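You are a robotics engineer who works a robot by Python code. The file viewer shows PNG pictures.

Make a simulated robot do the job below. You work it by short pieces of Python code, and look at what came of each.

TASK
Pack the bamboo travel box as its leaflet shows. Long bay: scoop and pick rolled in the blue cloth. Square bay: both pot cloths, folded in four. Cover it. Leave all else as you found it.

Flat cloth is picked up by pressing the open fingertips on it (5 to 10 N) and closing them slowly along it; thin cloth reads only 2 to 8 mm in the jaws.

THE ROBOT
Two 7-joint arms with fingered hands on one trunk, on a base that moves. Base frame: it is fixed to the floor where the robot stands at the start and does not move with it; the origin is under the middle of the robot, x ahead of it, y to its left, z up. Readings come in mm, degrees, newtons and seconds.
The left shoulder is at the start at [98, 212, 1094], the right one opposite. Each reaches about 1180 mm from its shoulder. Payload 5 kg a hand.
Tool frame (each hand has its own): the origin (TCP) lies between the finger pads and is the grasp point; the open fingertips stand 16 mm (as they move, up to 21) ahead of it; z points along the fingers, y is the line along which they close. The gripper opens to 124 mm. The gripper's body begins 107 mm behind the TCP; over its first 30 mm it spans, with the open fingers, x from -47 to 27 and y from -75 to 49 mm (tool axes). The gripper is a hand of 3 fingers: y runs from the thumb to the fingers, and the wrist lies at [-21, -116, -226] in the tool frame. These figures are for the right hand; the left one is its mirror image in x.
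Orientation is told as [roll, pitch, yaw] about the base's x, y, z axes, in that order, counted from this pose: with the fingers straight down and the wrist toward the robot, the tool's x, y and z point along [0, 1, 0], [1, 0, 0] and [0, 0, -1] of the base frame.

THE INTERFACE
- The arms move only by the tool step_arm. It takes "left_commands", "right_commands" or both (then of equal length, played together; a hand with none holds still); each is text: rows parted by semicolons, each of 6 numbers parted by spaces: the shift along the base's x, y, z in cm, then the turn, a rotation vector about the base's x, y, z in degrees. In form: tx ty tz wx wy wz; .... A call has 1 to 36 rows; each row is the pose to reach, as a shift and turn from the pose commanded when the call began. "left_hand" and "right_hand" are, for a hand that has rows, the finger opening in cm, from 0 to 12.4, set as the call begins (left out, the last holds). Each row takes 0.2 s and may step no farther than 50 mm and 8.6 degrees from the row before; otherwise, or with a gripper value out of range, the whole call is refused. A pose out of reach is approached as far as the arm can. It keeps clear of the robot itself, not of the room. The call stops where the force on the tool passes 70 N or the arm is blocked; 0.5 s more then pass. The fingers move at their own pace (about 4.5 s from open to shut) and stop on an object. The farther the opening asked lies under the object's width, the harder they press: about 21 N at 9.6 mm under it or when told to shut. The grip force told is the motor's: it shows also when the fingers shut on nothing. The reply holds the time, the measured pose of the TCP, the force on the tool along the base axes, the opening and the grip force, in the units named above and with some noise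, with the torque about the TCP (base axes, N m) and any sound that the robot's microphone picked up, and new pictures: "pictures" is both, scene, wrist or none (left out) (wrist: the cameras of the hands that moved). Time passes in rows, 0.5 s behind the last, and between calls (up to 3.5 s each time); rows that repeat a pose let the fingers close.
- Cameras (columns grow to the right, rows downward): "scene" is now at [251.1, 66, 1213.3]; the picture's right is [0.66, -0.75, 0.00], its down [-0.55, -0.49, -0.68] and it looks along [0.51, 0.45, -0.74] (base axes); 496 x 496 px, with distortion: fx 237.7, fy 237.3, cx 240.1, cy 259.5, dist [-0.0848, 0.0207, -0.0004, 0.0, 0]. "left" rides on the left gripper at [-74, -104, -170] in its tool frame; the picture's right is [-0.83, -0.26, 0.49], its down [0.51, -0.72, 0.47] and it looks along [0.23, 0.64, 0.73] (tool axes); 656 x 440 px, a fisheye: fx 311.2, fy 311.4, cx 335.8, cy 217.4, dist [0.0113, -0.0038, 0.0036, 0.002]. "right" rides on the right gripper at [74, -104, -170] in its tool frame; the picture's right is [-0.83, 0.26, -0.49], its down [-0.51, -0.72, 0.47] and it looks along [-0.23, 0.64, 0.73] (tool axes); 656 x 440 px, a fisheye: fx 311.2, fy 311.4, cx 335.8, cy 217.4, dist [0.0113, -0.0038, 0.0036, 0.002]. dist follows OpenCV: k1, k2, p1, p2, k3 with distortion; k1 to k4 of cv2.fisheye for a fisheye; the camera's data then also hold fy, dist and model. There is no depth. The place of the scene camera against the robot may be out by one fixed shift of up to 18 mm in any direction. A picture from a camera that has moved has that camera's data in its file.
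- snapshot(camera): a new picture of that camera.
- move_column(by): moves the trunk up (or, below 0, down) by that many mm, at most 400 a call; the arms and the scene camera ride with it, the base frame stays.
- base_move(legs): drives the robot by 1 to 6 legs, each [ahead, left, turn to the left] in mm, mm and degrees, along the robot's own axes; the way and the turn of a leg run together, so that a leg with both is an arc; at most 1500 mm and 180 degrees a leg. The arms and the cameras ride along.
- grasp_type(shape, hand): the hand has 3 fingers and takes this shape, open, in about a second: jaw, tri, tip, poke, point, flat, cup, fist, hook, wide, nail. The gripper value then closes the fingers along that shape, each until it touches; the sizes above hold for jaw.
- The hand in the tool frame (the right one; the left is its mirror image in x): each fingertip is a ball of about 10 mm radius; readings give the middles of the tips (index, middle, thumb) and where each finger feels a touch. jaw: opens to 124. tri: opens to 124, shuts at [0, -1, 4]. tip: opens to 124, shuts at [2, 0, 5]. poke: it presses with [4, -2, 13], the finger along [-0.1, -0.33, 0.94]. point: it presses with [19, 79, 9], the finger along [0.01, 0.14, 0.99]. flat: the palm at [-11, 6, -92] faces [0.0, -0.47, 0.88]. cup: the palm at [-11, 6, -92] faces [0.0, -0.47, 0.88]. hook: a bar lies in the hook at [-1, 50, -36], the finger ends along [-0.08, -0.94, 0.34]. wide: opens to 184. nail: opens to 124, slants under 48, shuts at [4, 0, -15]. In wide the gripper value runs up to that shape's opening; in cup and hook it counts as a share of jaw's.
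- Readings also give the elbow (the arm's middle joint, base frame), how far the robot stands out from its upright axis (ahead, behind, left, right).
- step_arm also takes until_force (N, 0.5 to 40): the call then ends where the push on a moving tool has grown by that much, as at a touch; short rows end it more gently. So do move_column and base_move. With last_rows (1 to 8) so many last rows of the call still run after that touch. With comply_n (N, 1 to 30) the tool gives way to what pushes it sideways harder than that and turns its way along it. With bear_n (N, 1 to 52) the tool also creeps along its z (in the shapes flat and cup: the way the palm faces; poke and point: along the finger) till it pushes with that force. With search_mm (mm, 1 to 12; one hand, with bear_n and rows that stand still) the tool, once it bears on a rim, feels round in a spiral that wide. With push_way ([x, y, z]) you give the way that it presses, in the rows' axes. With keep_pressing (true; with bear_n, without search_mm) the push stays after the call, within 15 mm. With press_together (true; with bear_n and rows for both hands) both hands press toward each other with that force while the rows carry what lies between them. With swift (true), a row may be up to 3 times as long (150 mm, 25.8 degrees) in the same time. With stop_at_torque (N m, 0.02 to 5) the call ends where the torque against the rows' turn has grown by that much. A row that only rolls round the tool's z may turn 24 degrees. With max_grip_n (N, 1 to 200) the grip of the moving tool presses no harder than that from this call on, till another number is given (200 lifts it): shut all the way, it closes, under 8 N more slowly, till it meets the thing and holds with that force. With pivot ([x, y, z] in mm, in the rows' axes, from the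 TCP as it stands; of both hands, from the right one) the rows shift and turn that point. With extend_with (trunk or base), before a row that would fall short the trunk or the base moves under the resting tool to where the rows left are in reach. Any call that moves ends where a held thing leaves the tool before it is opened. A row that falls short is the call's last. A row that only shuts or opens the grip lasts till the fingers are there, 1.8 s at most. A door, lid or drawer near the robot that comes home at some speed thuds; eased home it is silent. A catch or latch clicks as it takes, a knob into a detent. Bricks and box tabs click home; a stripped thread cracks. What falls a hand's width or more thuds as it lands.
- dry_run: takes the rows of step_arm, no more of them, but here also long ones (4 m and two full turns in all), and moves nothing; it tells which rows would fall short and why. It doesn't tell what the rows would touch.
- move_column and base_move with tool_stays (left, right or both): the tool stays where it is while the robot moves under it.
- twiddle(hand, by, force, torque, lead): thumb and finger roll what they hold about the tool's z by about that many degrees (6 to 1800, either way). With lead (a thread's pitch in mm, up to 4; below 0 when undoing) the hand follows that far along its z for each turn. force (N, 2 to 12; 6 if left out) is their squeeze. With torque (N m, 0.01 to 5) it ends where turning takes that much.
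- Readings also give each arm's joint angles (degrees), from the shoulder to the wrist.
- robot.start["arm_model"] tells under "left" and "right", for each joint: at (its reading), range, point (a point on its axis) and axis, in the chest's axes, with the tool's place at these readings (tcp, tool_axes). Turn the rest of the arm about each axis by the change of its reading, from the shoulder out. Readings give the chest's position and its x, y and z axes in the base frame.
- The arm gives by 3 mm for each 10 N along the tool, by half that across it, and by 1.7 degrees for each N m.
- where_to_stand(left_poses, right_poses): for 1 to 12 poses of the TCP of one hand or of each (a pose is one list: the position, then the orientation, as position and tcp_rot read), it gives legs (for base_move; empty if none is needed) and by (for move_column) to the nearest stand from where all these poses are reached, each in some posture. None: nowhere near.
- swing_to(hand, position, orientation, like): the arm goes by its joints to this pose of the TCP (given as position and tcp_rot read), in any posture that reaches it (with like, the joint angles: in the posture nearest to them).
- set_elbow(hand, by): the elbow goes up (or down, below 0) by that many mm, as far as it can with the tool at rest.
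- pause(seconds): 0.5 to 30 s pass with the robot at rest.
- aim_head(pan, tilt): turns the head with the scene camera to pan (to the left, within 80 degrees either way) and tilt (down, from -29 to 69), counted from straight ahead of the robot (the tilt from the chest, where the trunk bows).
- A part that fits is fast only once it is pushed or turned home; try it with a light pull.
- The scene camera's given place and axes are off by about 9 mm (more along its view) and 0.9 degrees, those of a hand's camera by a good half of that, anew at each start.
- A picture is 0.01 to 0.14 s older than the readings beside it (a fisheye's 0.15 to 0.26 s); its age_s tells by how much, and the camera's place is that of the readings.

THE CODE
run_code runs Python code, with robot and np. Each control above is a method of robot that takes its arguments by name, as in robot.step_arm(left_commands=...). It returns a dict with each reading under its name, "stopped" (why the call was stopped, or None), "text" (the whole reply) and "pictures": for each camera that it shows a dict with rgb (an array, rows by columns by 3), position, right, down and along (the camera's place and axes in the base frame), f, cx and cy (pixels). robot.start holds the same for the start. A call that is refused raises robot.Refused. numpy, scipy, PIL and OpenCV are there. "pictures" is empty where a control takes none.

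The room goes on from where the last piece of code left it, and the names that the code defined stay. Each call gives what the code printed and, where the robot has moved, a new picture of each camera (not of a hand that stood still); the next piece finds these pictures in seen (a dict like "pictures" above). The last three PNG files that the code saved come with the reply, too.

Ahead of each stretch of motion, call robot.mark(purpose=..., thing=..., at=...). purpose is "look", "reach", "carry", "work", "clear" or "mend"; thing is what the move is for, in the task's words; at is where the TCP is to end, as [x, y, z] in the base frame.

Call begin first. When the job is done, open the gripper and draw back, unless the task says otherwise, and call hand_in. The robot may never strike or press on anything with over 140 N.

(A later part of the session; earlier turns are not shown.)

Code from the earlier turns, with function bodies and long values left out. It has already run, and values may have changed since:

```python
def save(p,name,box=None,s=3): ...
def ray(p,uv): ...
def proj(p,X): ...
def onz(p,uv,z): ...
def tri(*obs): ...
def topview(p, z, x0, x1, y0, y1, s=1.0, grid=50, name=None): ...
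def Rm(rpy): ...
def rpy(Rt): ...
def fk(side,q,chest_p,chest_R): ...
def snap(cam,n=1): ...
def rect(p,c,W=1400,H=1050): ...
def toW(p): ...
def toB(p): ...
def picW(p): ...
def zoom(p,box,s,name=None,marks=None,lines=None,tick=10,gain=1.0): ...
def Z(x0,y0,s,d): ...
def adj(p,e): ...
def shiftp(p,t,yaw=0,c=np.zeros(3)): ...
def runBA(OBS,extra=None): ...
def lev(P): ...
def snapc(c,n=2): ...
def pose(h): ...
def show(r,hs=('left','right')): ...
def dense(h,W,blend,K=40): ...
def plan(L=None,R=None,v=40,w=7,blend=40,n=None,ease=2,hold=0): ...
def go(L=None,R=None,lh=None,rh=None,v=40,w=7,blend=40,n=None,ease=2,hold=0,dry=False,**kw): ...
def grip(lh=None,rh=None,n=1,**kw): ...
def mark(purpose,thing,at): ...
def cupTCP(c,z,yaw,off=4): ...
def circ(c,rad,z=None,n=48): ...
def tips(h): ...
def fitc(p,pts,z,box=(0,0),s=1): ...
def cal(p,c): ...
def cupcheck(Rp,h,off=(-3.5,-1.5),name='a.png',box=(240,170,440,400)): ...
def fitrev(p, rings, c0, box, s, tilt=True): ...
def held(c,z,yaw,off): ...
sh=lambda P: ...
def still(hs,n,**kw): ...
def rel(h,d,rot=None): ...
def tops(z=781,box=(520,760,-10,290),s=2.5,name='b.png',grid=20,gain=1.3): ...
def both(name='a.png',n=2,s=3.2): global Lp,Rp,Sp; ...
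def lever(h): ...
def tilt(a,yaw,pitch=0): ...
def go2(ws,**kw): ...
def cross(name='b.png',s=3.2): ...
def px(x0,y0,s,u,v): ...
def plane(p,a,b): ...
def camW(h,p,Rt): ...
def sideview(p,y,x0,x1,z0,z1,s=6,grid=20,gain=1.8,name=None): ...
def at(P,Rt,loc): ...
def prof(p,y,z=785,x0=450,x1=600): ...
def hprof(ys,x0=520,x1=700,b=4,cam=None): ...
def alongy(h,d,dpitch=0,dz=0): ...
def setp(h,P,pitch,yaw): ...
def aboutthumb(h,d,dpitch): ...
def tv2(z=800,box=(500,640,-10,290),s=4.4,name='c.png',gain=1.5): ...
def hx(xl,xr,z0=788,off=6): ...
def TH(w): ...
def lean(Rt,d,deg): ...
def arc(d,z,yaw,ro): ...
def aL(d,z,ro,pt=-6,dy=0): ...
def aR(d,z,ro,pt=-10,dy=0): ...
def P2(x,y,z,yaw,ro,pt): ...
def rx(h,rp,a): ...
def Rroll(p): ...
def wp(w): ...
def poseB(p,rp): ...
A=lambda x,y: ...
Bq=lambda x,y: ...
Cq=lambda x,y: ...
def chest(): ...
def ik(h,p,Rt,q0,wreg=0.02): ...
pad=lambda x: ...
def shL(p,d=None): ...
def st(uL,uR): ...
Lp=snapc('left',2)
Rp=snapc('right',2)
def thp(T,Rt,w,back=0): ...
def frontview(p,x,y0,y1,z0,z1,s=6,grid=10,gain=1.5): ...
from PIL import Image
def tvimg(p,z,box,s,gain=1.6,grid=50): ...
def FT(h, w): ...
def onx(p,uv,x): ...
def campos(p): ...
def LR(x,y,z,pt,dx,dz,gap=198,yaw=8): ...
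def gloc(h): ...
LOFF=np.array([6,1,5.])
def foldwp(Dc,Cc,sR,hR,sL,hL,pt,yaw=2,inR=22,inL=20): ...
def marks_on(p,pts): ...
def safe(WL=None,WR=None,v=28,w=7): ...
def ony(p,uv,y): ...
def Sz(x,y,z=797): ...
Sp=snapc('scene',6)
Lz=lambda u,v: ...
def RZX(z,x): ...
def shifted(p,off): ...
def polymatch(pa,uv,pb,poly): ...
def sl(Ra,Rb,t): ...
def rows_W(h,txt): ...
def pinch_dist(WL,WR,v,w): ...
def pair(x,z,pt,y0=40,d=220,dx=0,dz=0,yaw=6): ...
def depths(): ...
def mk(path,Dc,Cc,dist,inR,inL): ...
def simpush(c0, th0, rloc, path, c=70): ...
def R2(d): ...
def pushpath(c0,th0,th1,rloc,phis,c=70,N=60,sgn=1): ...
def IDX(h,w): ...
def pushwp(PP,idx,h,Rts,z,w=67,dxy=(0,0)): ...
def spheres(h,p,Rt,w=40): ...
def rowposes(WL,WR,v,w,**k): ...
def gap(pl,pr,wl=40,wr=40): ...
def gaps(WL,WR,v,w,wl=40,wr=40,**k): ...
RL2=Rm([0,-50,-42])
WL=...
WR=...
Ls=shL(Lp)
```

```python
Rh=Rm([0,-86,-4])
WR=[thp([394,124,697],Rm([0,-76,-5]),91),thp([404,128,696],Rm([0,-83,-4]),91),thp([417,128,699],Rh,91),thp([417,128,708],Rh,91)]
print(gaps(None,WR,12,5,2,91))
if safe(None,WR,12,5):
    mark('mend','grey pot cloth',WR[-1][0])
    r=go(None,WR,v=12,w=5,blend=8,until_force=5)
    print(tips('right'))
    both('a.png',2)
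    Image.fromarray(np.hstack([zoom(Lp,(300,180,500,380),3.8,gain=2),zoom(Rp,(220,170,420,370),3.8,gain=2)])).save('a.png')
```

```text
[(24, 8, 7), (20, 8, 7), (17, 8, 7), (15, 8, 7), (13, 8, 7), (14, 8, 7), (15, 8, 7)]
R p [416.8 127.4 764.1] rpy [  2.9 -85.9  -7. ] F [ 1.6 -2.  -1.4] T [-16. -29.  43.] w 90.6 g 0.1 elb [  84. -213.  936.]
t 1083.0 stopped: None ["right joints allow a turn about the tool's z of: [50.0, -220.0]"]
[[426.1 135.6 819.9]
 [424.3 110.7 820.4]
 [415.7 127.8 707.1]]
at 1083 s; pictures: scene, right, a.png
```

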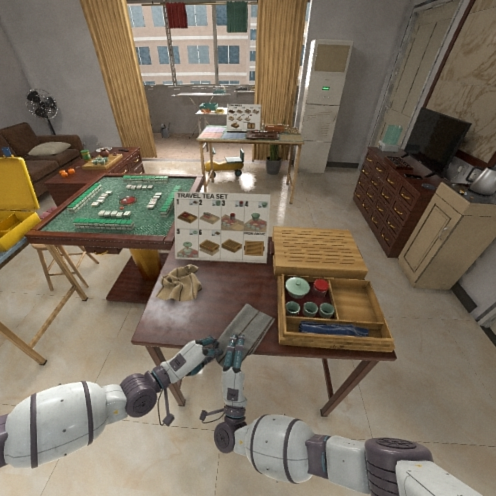

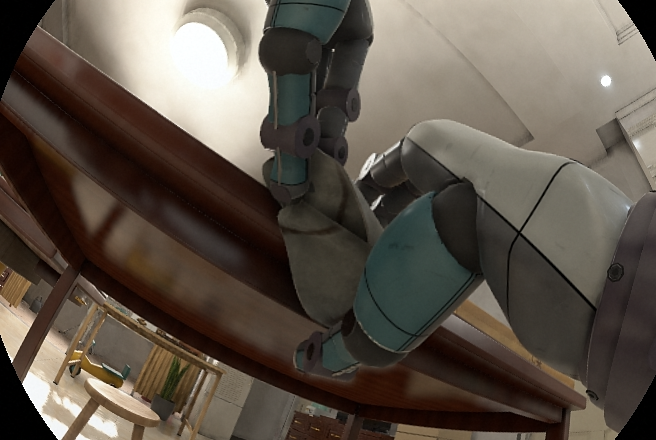

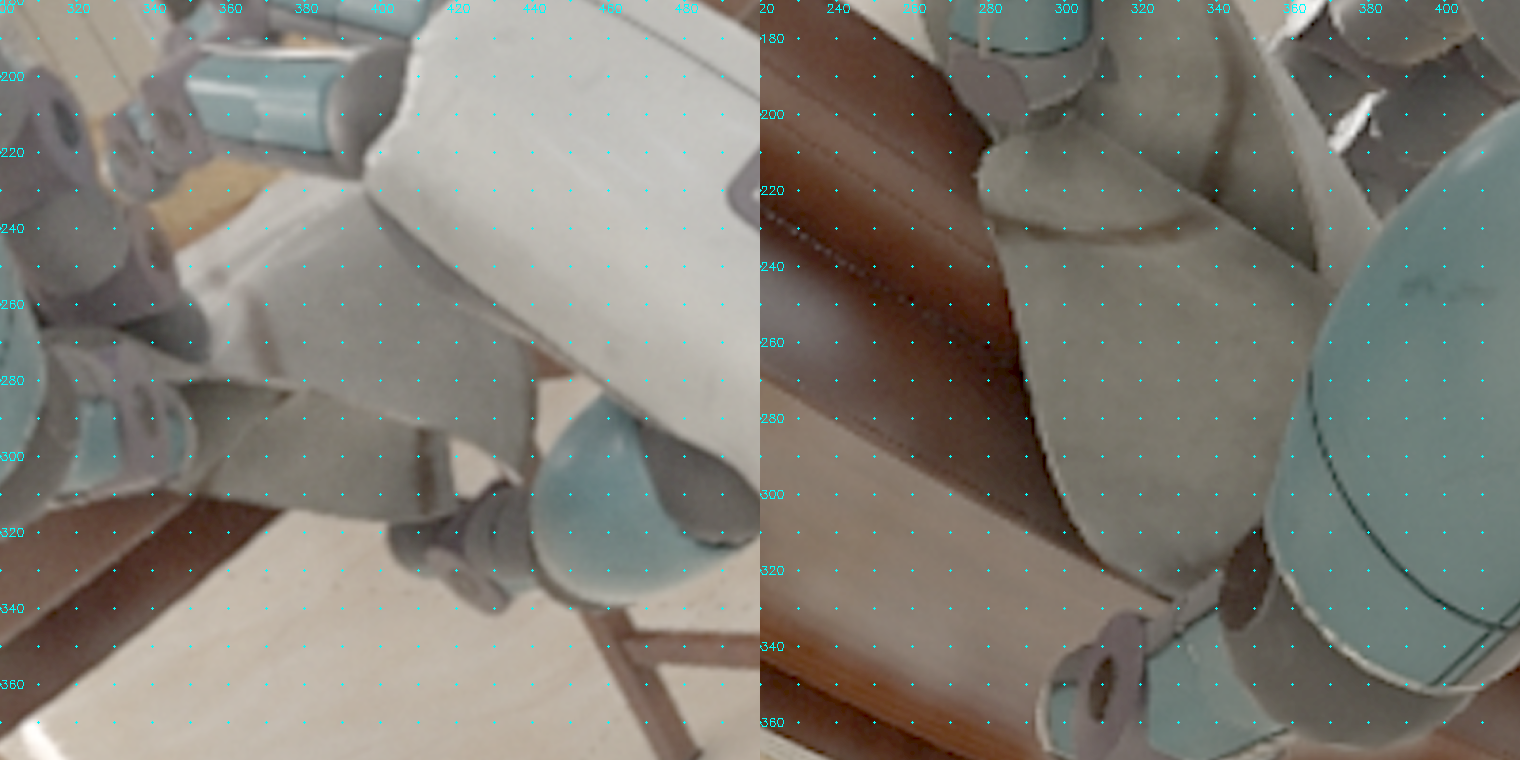

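```python
Ls=shL(Lp)
print(st((419,316),(329,327)), 'ball',tips('right')[2], 'by L',onx(Ls,(411,322),415.7))
Image.fromarray(np.hstack([zoom(Lp,(380,270,470,360),8.5,gain=2.2,marks=[tips('right')[2]+LOFF]),zoom(Rp,(280,280,370,370),8.5,gain=2.2,marks=[tips('right')[2]])])).save('a.png')
```

```text
(array([392.8, 133.7, 718.9]), array([1.3, 1.3])) ball [415.7 127.8 707.1] by L [415.7 128.2 708.9]
at 1083 s; pictures: a.png
```

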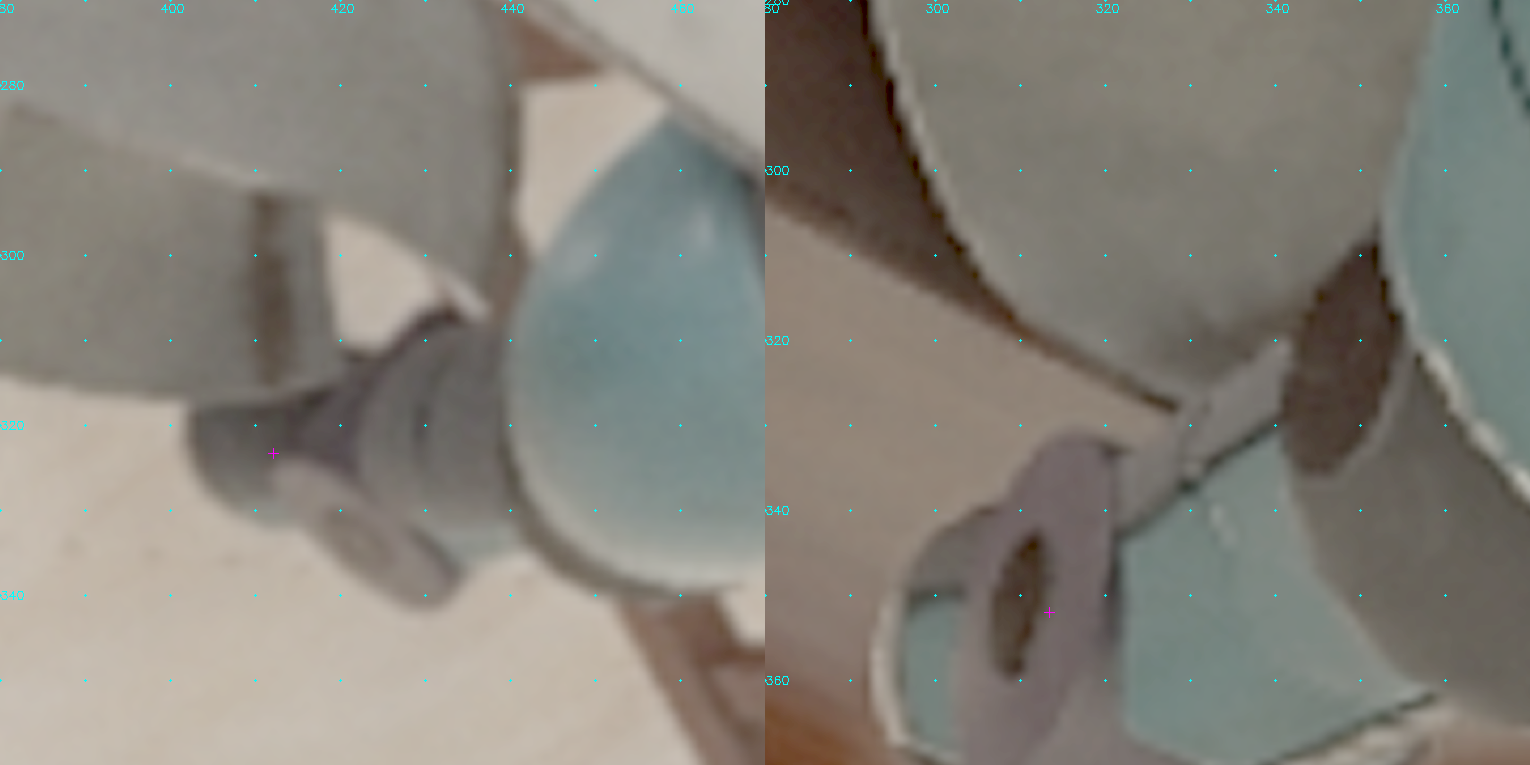

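```python
RR2=Rm([0,-54,0])
WR=[thp([408,131,714],Rm([0,-86,-4]),88),thp([394,133,724],Rm([0,-84,-3]),80),thp([379,132,738],Rm([0,-78,-2]),68),thp([366,129,755],Rm([0,-67,-1]),54),thp([358,126,773],RR2,42)]
print(gaps(None,WR,12,5,2,60,n=12,ease=1))
if safe(None,WR,12,5):
    mark('mend','grey pot cloth',WR[-1][0])
    r=go(None,WR,rh=42,n=12,ease=1,blend=8)
    print(tips('right'))
    both('a.png',2)
    Image.fromarray(np.hstack([zoom(Lp,(300,160,500,360),3.8,gain=2),zoom(Rp,(200,170,400,370),3.8,gain=2)])).save('a.png')
```

```text
[(12, 8, 7), (13, 8, 7), (13, 8, 8), (14, 8, 8), (17, 8, 8), (19, 8, 8), (21, 8, 8), (24, 8, 8), (24, 0, 0), (19, 0, 0), (16, 0, 0), (16, 0, 0)]
R p [374.2 126.1 801.2] rpy [  0.2 -54.1   0. ] F [ 1.4 -1.2 -0.9] T [ 2. -8. 31.] w 40.8 g 0.2 elb [  63. -317.  960.]
t 1085.8 stopped: None ["right joints allow a turn about the tool's z of: [120.0, -290.0]"]
[[395.8 135.4 823.1]
 [395.8 111.9 823.3]
 [358.5 126.4 772.8]]
at 1086 s; pictures: scene, right, a.png
```

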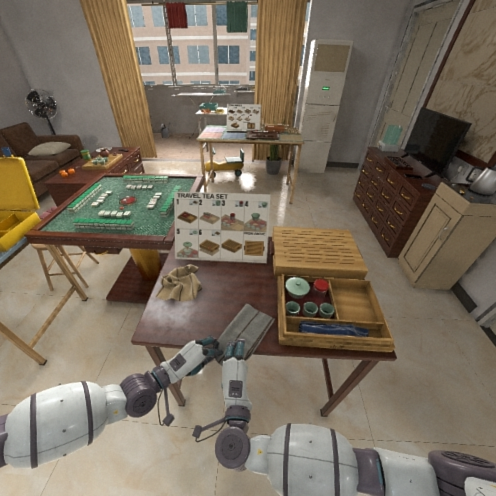

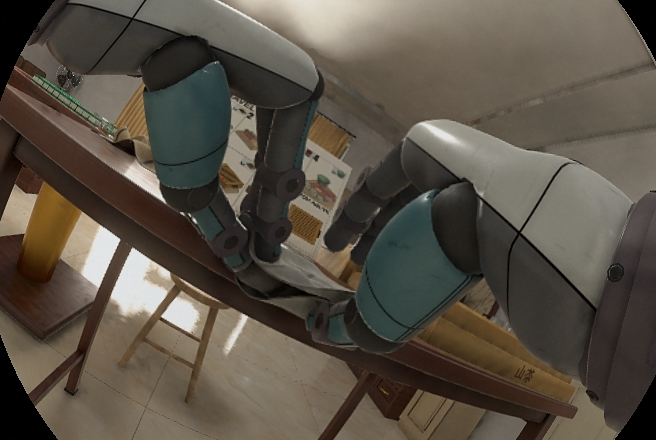

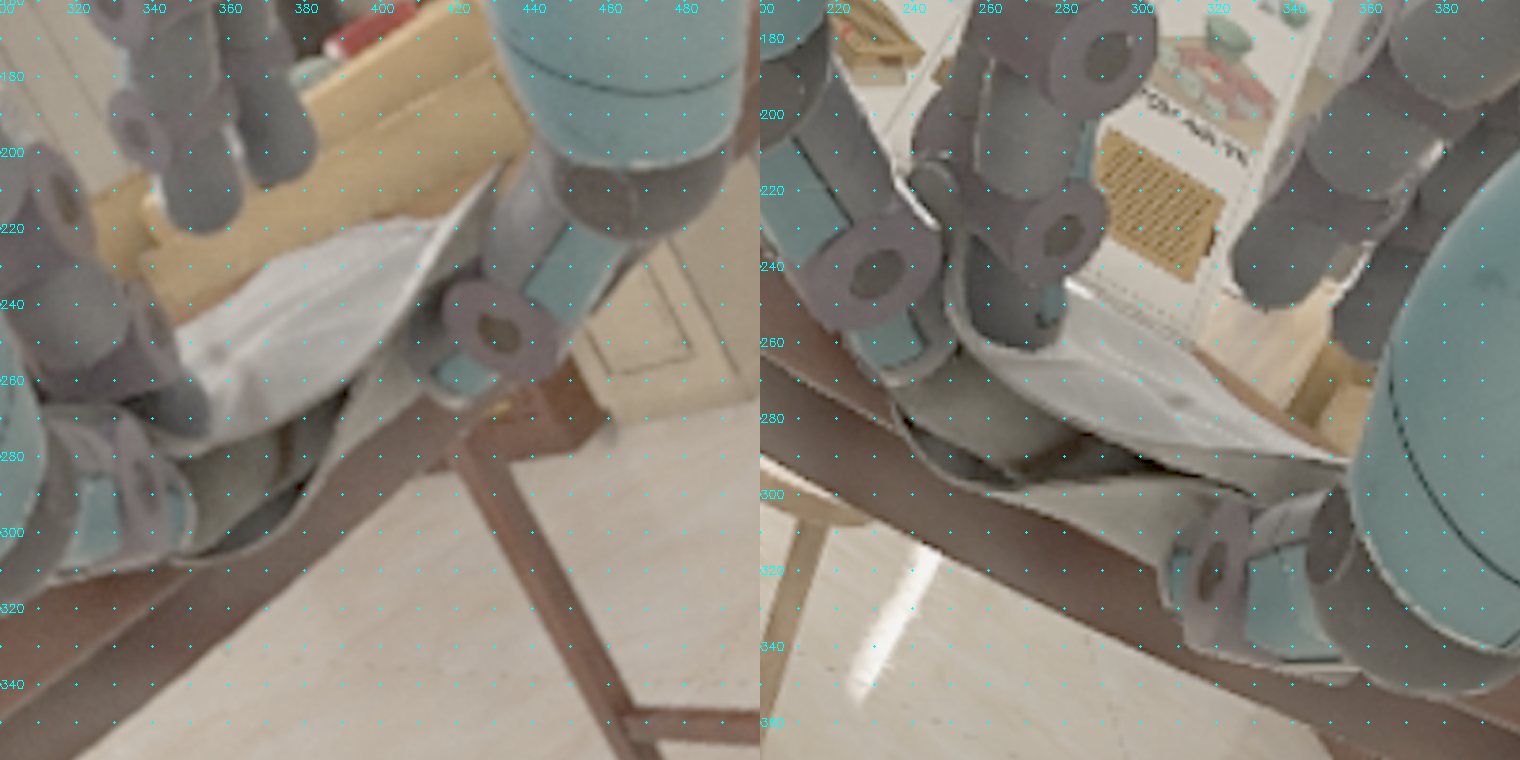

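```python
Lp=snapc('left',5); Rp=snapc('right',5)
Image.fromarray(zoom(Lp,(310,190,460,320),9,gain=2.0)).save('a.png')
Image.fromarray(zoom(Rp,(215,205,370,335),9,gain=2.2)).save('b.png')
```

```text
at 1086 s; pictures: a.png, b.png
```

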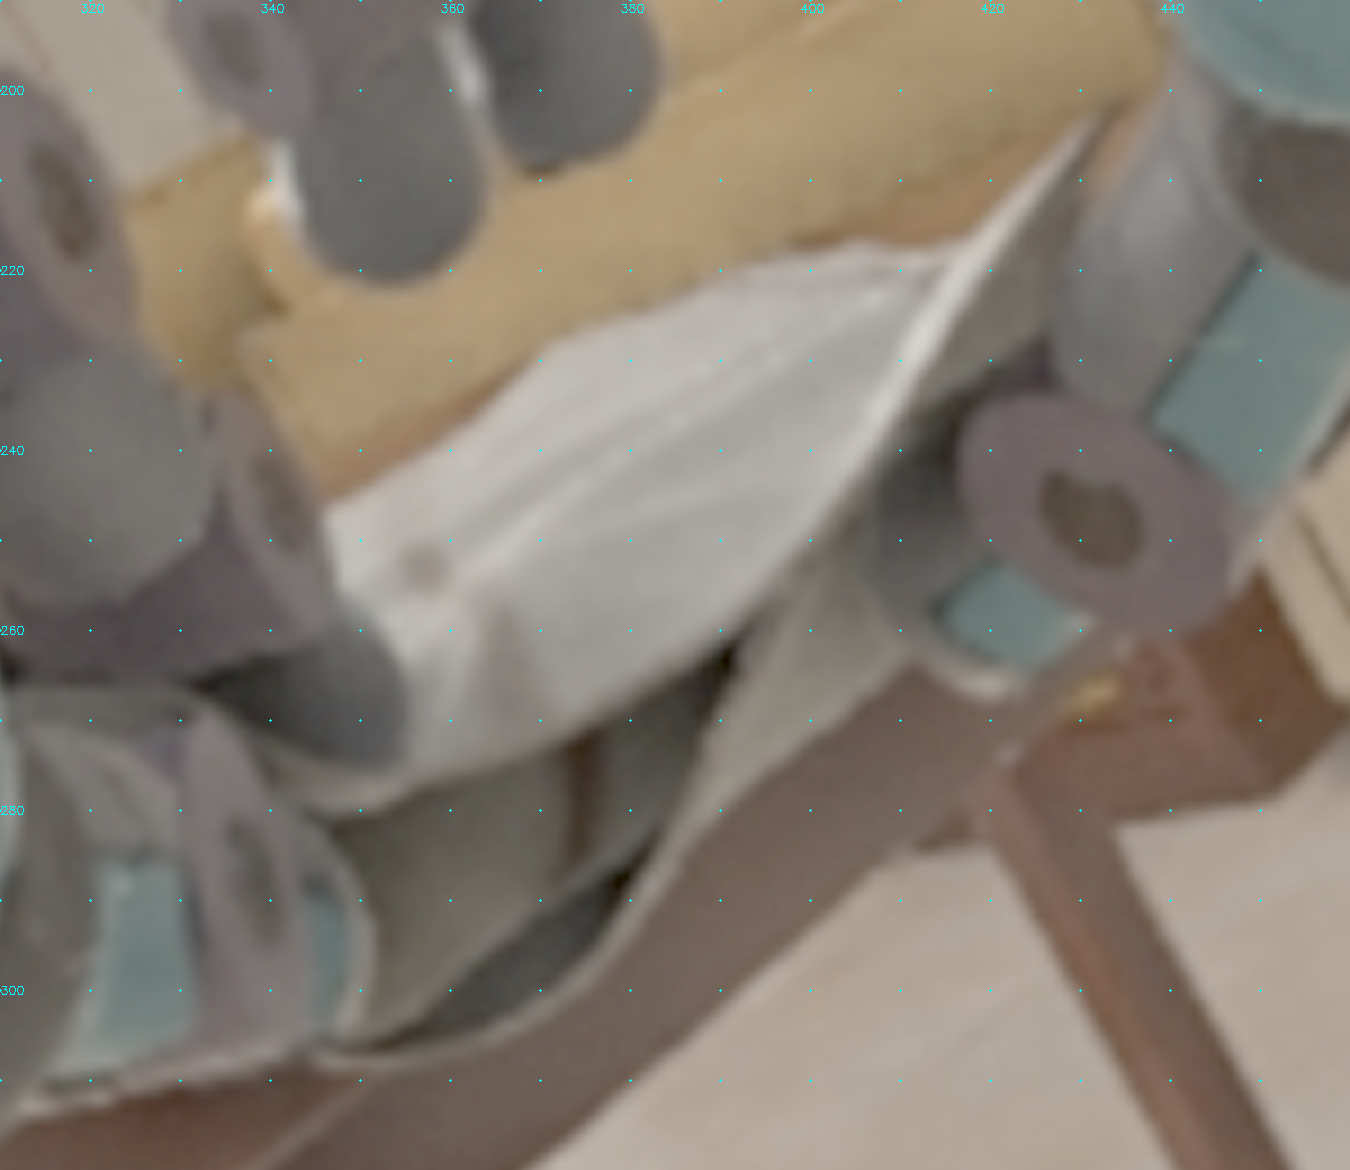

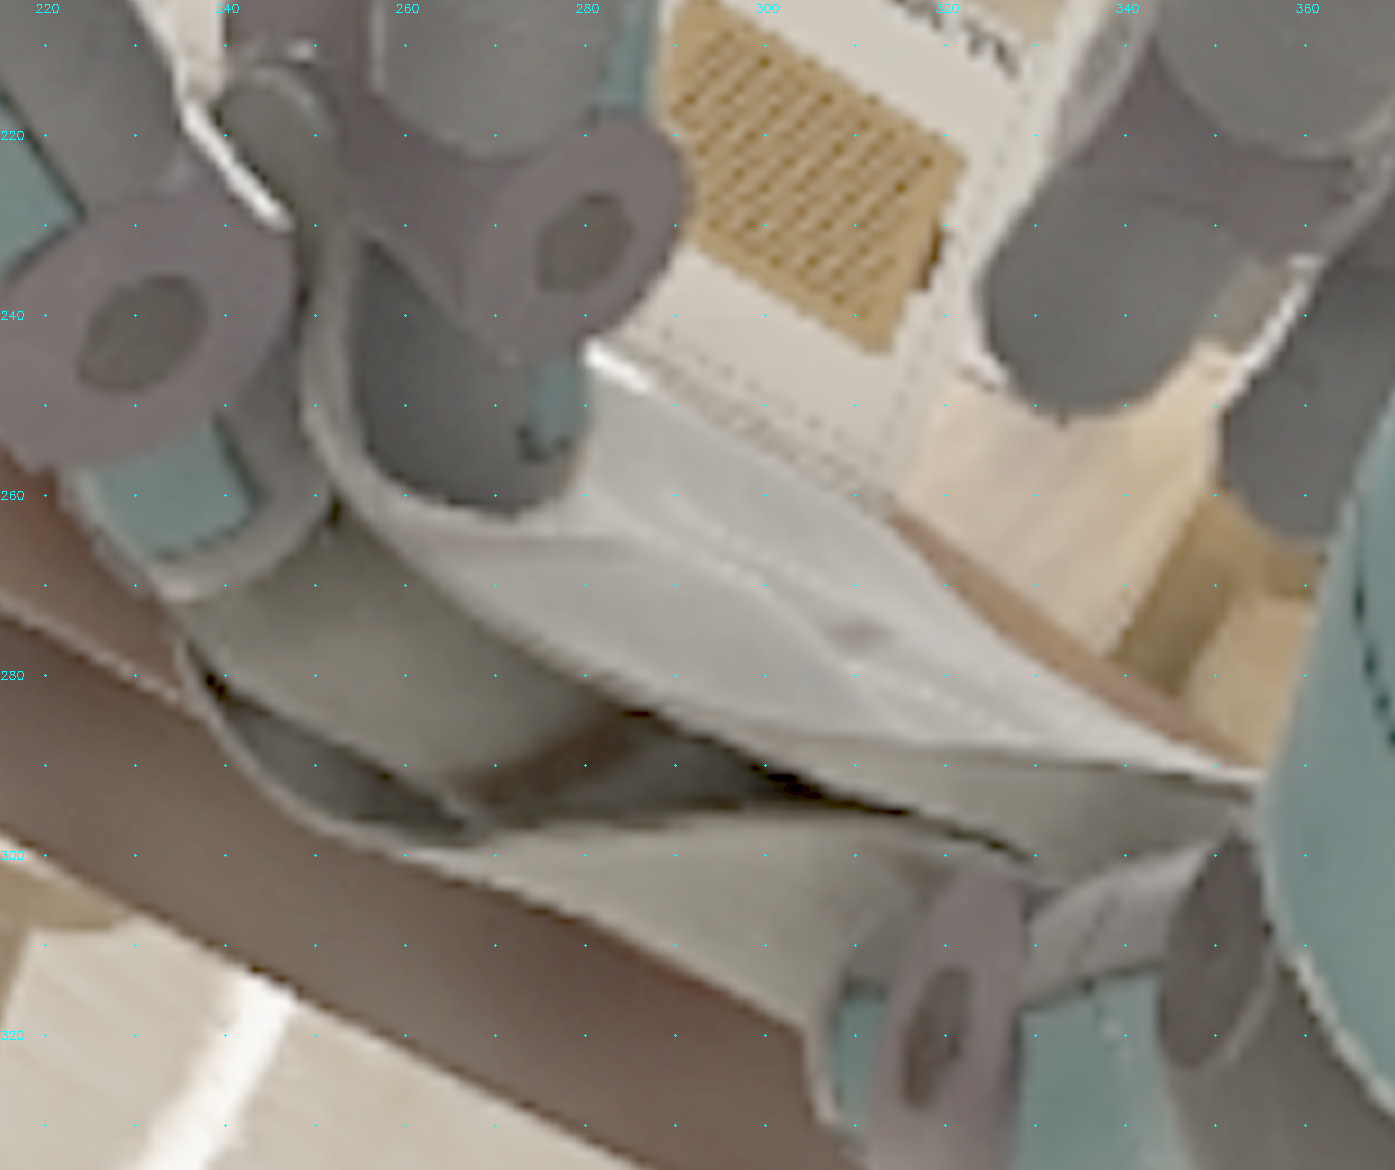

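```python
Ls=shL(Lp)
print('crest',st((314,268),(245,213)))
print('lower stripe',st((373,287),(265,295)))
print('lower edge mid',st((388,272),(290,296)))
b=tips('right')[2]
for x_ in (320,330,340,350): print(x_,'upper corner L',onx(Ls,(432,203),x_).round(),' R edge',onx(Rp,(356,291),x_).round(),onx(Rp,(329,300),x_).round())
print(proj(Rp,np.array([onx(Ls,(432,203),x_) for x_ in (310,320,330,340,350)])).round())
Sp=snapc('scene',4)
Image.fromarray(tvimg(Sp,785,(300,650,-40,280),3)).save('a.png')
```

```text
crest (array([353.1, 202. , 805.2]), array([1.1, 1.1]))
lower stripe (array([375.2, 164. , 766.4]), array([1.8, 1.8]))
lower edge mid (array([370.6, 150.1, 772.1]), array([0.8, 0.8]))
320 upper corner L [320. 129. 800.]  R edge [320. 133. 801.] [320. 143. 791.]
330 upper corner L [330. 119. 799.]  R edge [330. 129. 800.] [330. 140. 789.]
340 upper corner L [340. 109. 797.]  R edge [340. 124. 800.] [340. 136. 788.]
350 upper corner L [350.  99. 796.]  R edge [350. 120. 799.] [350. 133. 786.]
[[352. 291.]
 [361. 296.]
 [368. 301.]
 [374. 305.]
 [380. 309.]]
at 1086 s; pictures: a.png
```

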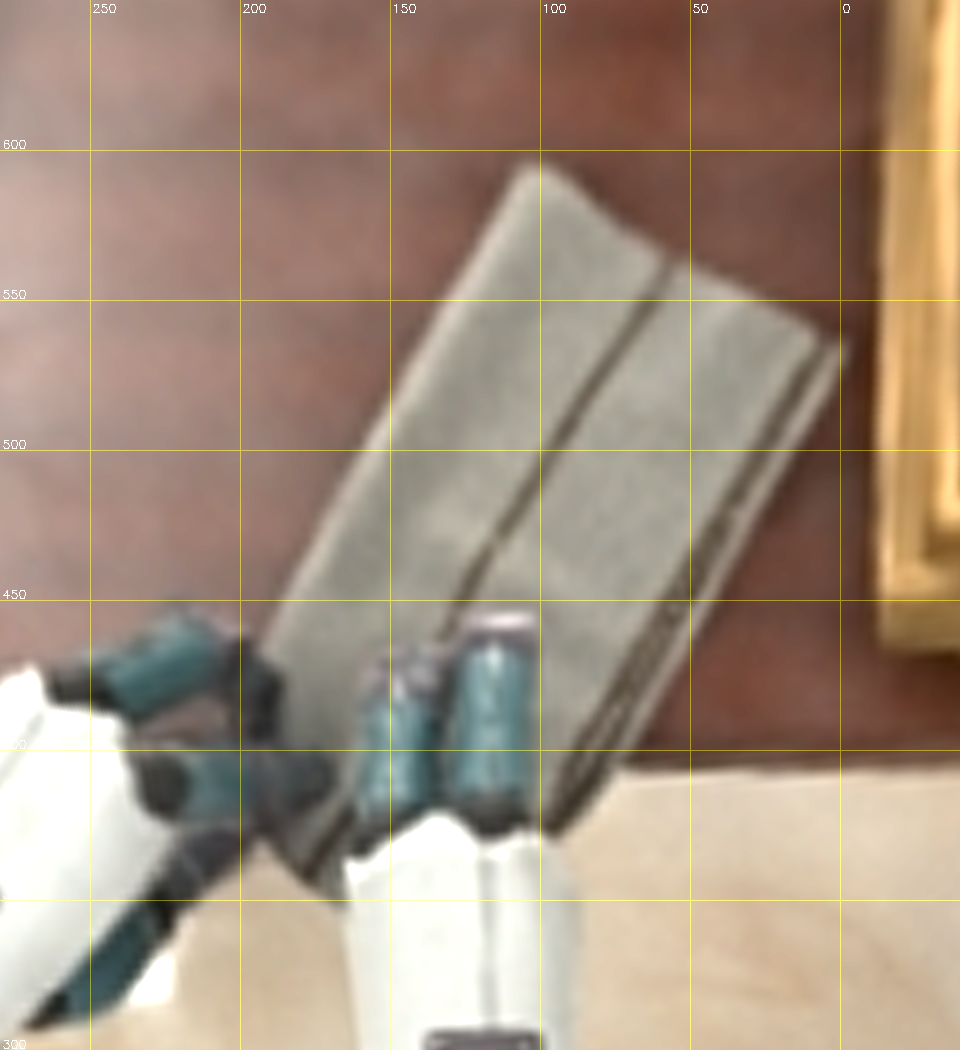

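```python
WR=[thp([352,129,775],RR2,32),thp([348,131,778],RR2,18),thp([348,131,782],RR2,2)]
print(gaps(None,WR,12,5,2,20,n=9,ease=1))
mark('reach','grey pot cloth',WR[-1][0])
r=go(None,WR,rh=0,n=9,ease=1,blend=5,hold=2,max_grip_n=16)
print(tips('right'))
both('a.png',3)
Image.fromarray(np.hstack([zoom(Lp,(300,160,500,360),3.8,gain=2),zoom(Rp,(200,170,400,370),3.8,gain=2)])).save('a.png')
```

```text
[(17, 0, 0), (16, 0, 0), (16, 0, 0), (16, 0, 0), (17, 0, 0), (17, 0, 0), (18, 9, 9), (19, 9, 9), (19, 9, 9)]
R p [352.4 130.9 794.1] rpy [ -0.6 -54.2   0.3] F [ 1.3 -1.1 -0.7] T [ 2. -8. 29.] w 0.0 g 16.0 elb [  54. -313.  954.]
t 1088.1 stopped: None ["right joints allow a turn about the tool's z of: [110.0, -280.0]"]
[[358.2 139.8 793. ]
 [355.7 115.4 793.5]
 [348.5 129.5 781.3]]
at 1088 s; pictures: scene, right, a.png
```

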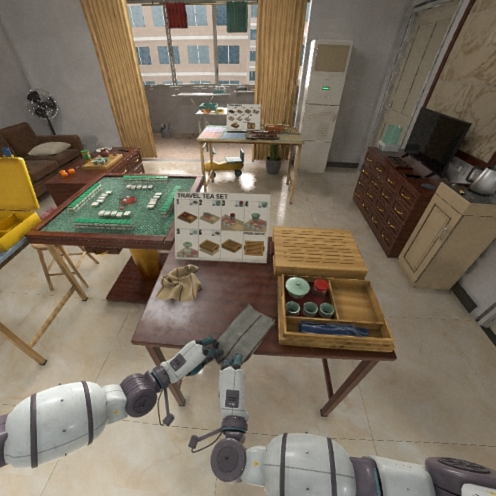

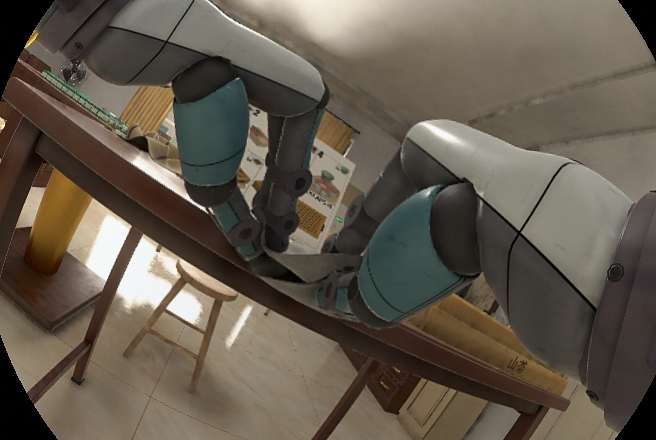

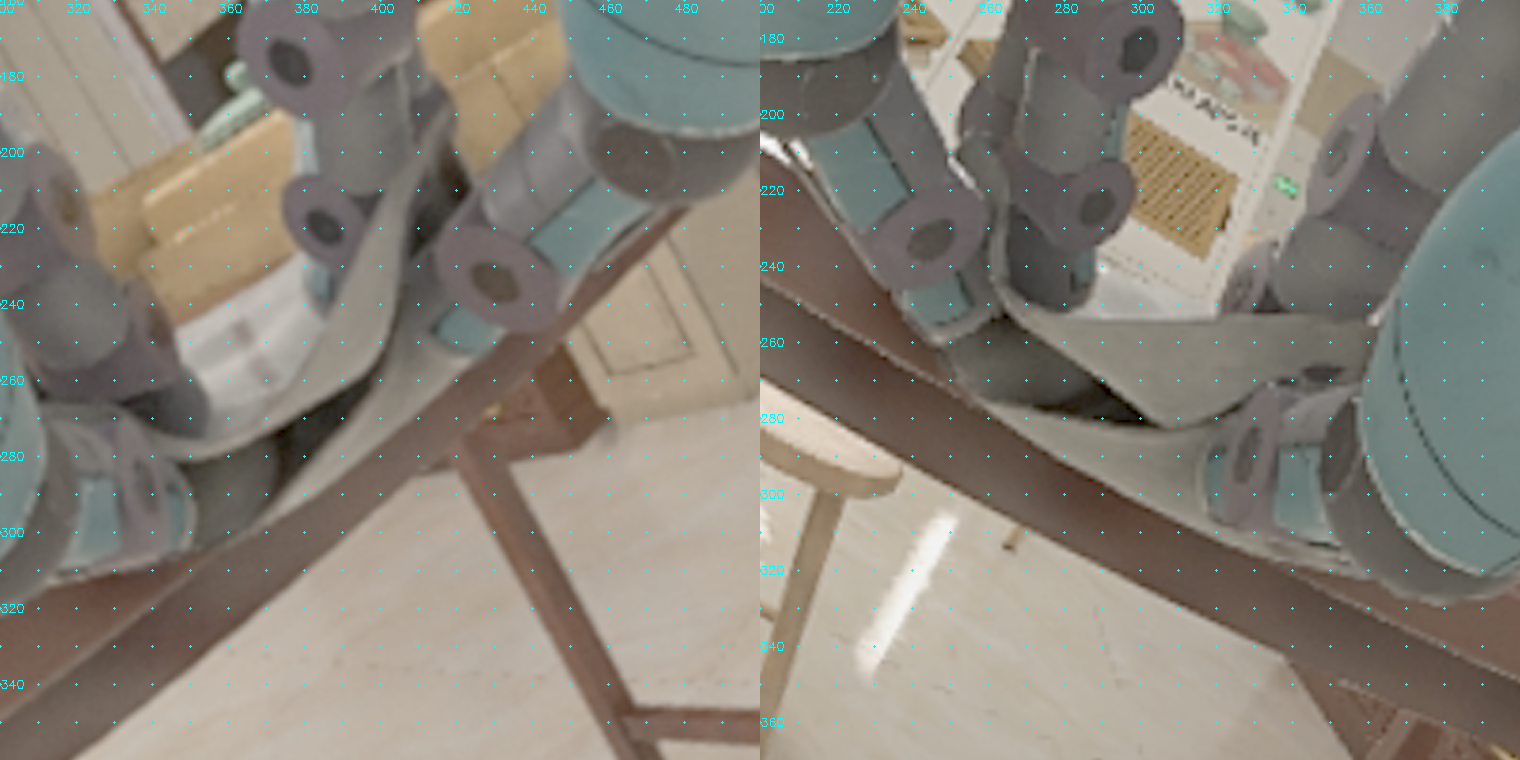

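```python
pl,Rl_=pose('left'); pr,Rr_=pose('right')
mark('mend','grey pot cloth',pl+[-22,-2,6])
r=go([(pl+[-22,-2,6],Rl_)],[(pr+[-8,-8,8],Rm([0,-54,3]))],n=4,ease=1)
t0=tips('left')[2]
WL=[thp(t0+[-2,3,-4],RL2,14),thp(t0+[-16,18,-12],RL2,30),thp(t0+[-28,34,-26],RL2,44)]
r=go(WL,None,lh=46,n=9,ease=1,blend=8)
print(tips('left'))
both('a.png',3)
Image.fromarray(np.hstack([zoom(Lp,(290,150,490,350),3.8,gain=2),zoom(Rp,(180,160,380,360),3.8,gain=2)])).save('a.png')
```

```text
L p [368.6 185.  800.9] rpy [ -0.3 -50.1 -41.8] F [1.2 0.5 1.1] T [  9.  19. -30.] w 0.0 g 16.3 elb [ -46.  664. 1074.]
R p [343.5 123.1 802.6] rpy [  0.1 -54.    2.7] F [ 1.5 -1.2 -1. ] T [  4. -10.  35.] w 0.0 g 16.0 elb [  53. -334.  964.]
t 1089.7 stopped: None ["left joints allow a turn about the tool's z of: [110.0, -180.0]", "right joints allow a turn about the tool's z of: [120.0, -280.0]"]
L p [352.  209.1 791. ] rpy [  0.2 -49.7 -42.2] F [1.3 0.5 1.4] T [ 13.  21. -31.] w 45.9 g 0.0 elb [ -51.  678. 1091.]
t 1092.3 stopped: None ["left joints allow a turn about the tool's z of: [100.0, -210.0]"]
[[365.7 185.2 812.9]
 [381.3 204.4 813. ]
 [338.1 221.7 762.7]]
at 1092 s; pictures: scene, right, left, a.png
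```

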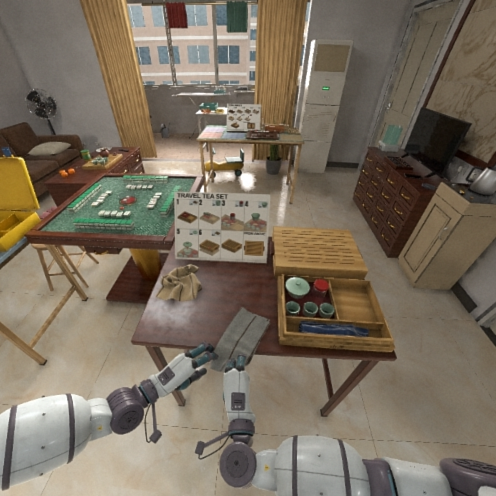

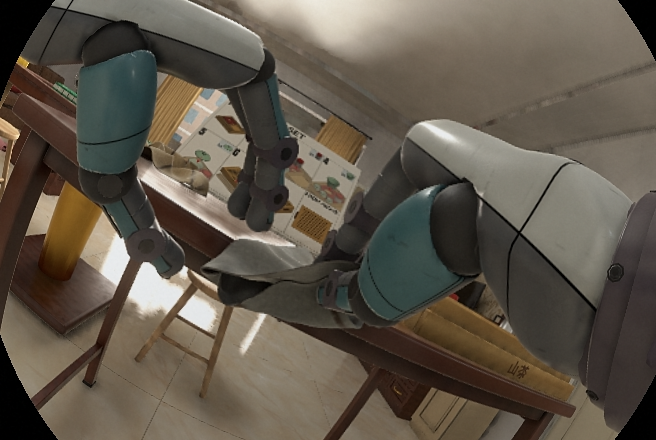

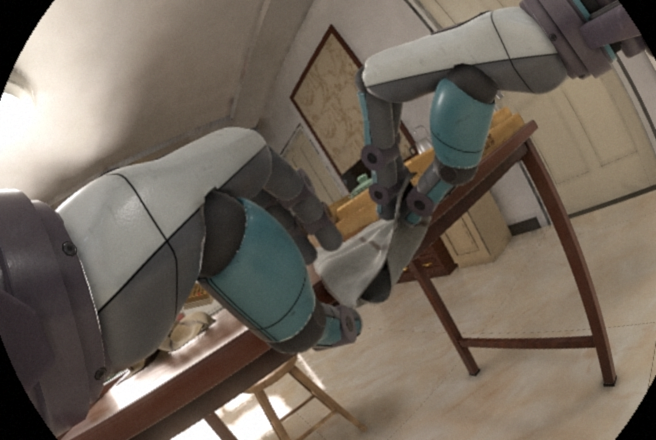

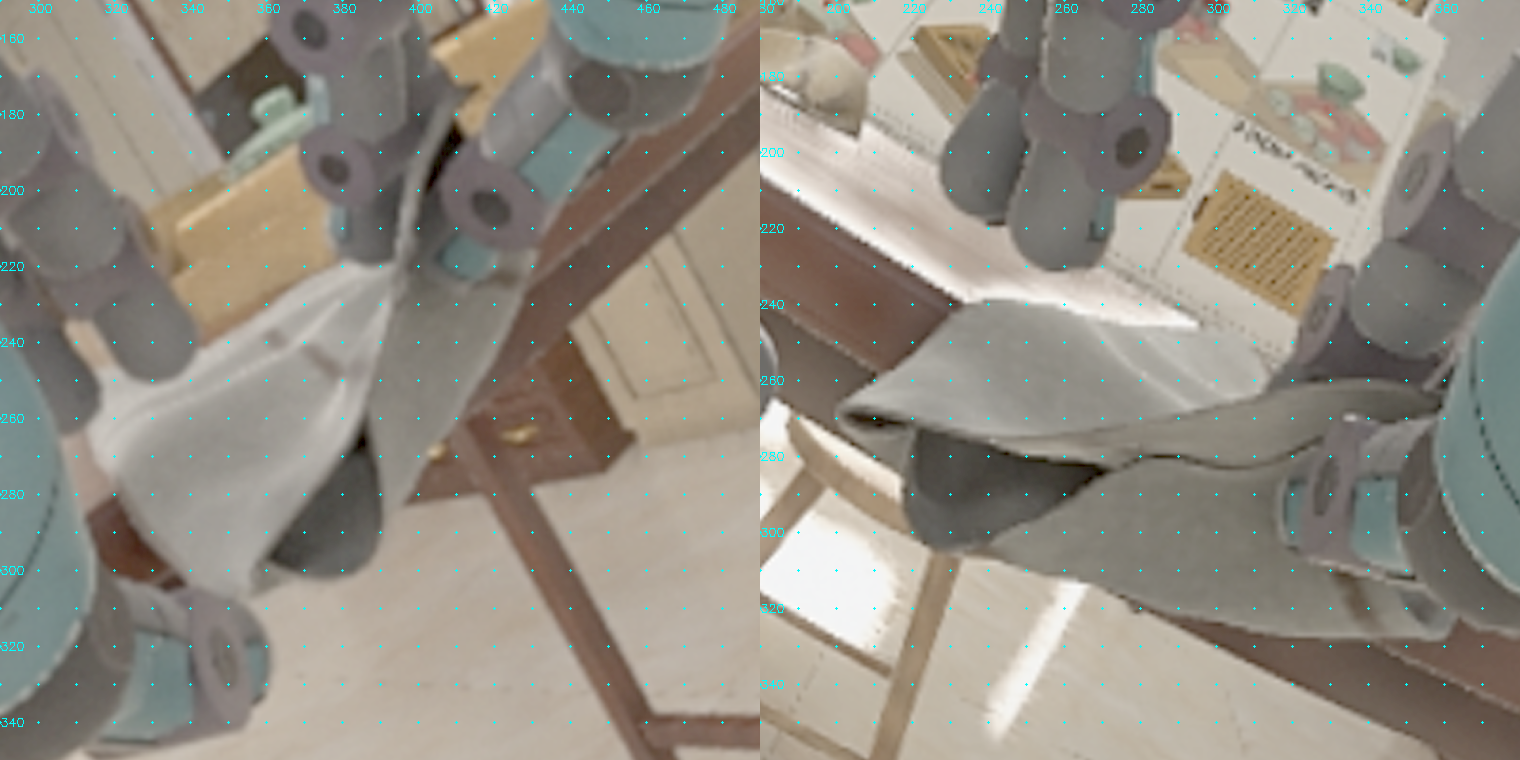

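```python
print('fold tip',st((355,308),(200,268)))
print('U bottom',st((382,301),(230,305)),'U left',st((362,296),(218,282)))
print('fold back',st((318,272),(235,240)))
print('upper mid',st((378,270),(250,275)))
print(tips('right'))
print(onx(Rp,(170,260),332),tips('left')[2]-LOFF)
Sp=snapc('scene',4)
Image.fromarray(tvimg(Sp,780,(300,620,-20,280),3)).save('a.png')
```

```text
fold tip (array([336.1, 206.9, 760.3]), array([0.9, 0.9]))
U bottom (array([352.5, 177.8, 744.8]), array([0.5, 0.5])) U left (array([346.3, 192.7, 758.3]), array([1.8, 1.8]))
fold back (array([380.6, 198.4, 785.8]), array([2.9, 2.9]))
upper mid (array([335.7, 176.6, 772.4]), array([1.7, 1.7]))
[[350.4 132.2 802.7]
 [348.2 107.5 802.9]
 [340.2 122.5 790.8]]
[332.  226.1 756.3] [332.1 220.7 757.7]
at 1092 s; pictures: a.png
```

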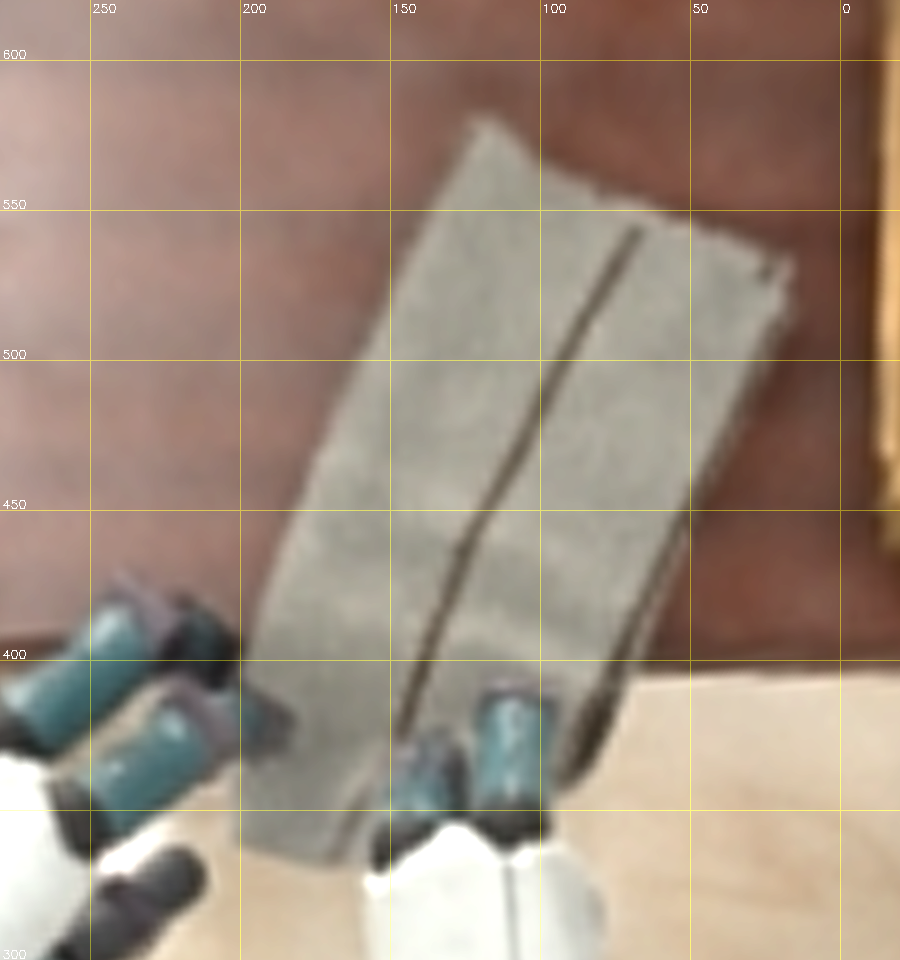

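```python
LO2=np.array([6,-3,3.])
RL3=Rm([0,-58,-33]); RL4=Rm([0,-52,-31]); RR3=Rm([0,-53,11])
gR=tips('right')[2]
WL=[thp(np.array([333,212,738])+LO2,Rm([0,-54,-38]),52),thp(np.array([348,195,729])+LO2,RL3,56),thp(np.array([366,184,729])+LO2,RL3,56)]
WR=[thp(gR,Rm([0,-54,6]),0),thp(gR+[0,-1,0],Rm([0,-53,9]),0),thp(gR+[0,-2,0],RR3,0)]
print(gaps(WL,WR,12,4,56,0))
for P_,w_ in (([362,186,752],42),([357,193,775],22),([357,198,787],2),([357,207,790],2)):
    print(gap(thp(np.array(P_)+LO2,RL4,w_),WR[-1],w_,0))
print(safe(WL,WR,12,4))
```

```text
[(30, 9, 9), (27, 9, 9), (23, 9, 9), (22, 9, 9), (18, 8, 9), (16, 8, 9), (17, 8, 9), (18, 8, 9)]
(21, 0, 0)
(22, 0, 0)
(28, 0, 0)
(37, 0, 0)
True
at 1092 s; pictures: scene
```

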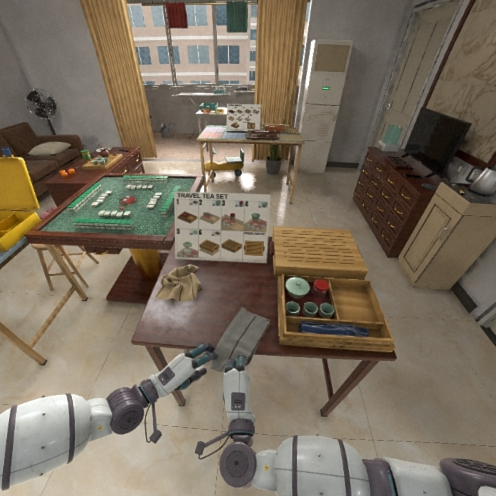

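```python
RR3=Rm([0,-53,8])
WR=[thp(gR,Rm([0,-54,5]),0),thp(gR+[0,-1,0],Rm([0,-53,7]),0),thp(gR+[0,-2,0],RR3,0)]
mark('mend','grey pot cloth',WL[-1][0])
r=go(WL,WR,lh=56,v=14,w=4,blend=10,ease=1)
WL=[thp(np.array([363,184,750])+LO2,Rm([0,-56,-32]),42),thp(np.array([359,192,772])+LO2,RL4,24)]
r=go(WL,None,lh=22,n=6,ease=1,blend=8)
print(tips('left'))
both('a.png',3)
Image.fromarray(np.hstack([zoom(Lp,(290,150,490,350),3.8,gain=2),zoom(Rp,(180,160,380,360),3.8,gain=2)])).save('a.png')
```

```text
L p [387.2 171.6 766.6] rpy [  0.6 -58.3 -33.4] F [0.9 1.  1.4] T [ 10.  18. -33.] w 55.9 g 0.0 elb [ -60.  614. 1017.]
R p [344.2 120.7 801.8] rpy [ -0.1 -53.1   8.3] F [ 1.5 -0.8 -1. ] T [  4. -10.  25.] w 0.0 g 15.9 elb [  60. -357.  978.]
t 1093.9 stopped: None ["left joints allow a turn about the tool's z of: [220.0, -60.0]", "right joints allow a turn about the tool's z of: [130.0, -280.0]"]
L p [374.5 183.1 795.6] rpy [ -0.7 -51.8 -30.3] F [1.1 0.5 1.4] T [ 11.  24. -28.] w 22.5 g 0.0 elb [ -95.  631. 1031.]
t 1095.6 stopped: None ["left joints allow a turn about the tool's z of: [240.0, -140.0]"]
[[382.1 168.4 808. ]
 [396.8 187.5 808.8]
 [366.1 187.7 778.7]]
at 1096 s; pictures: scene, right, left, a.png
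```

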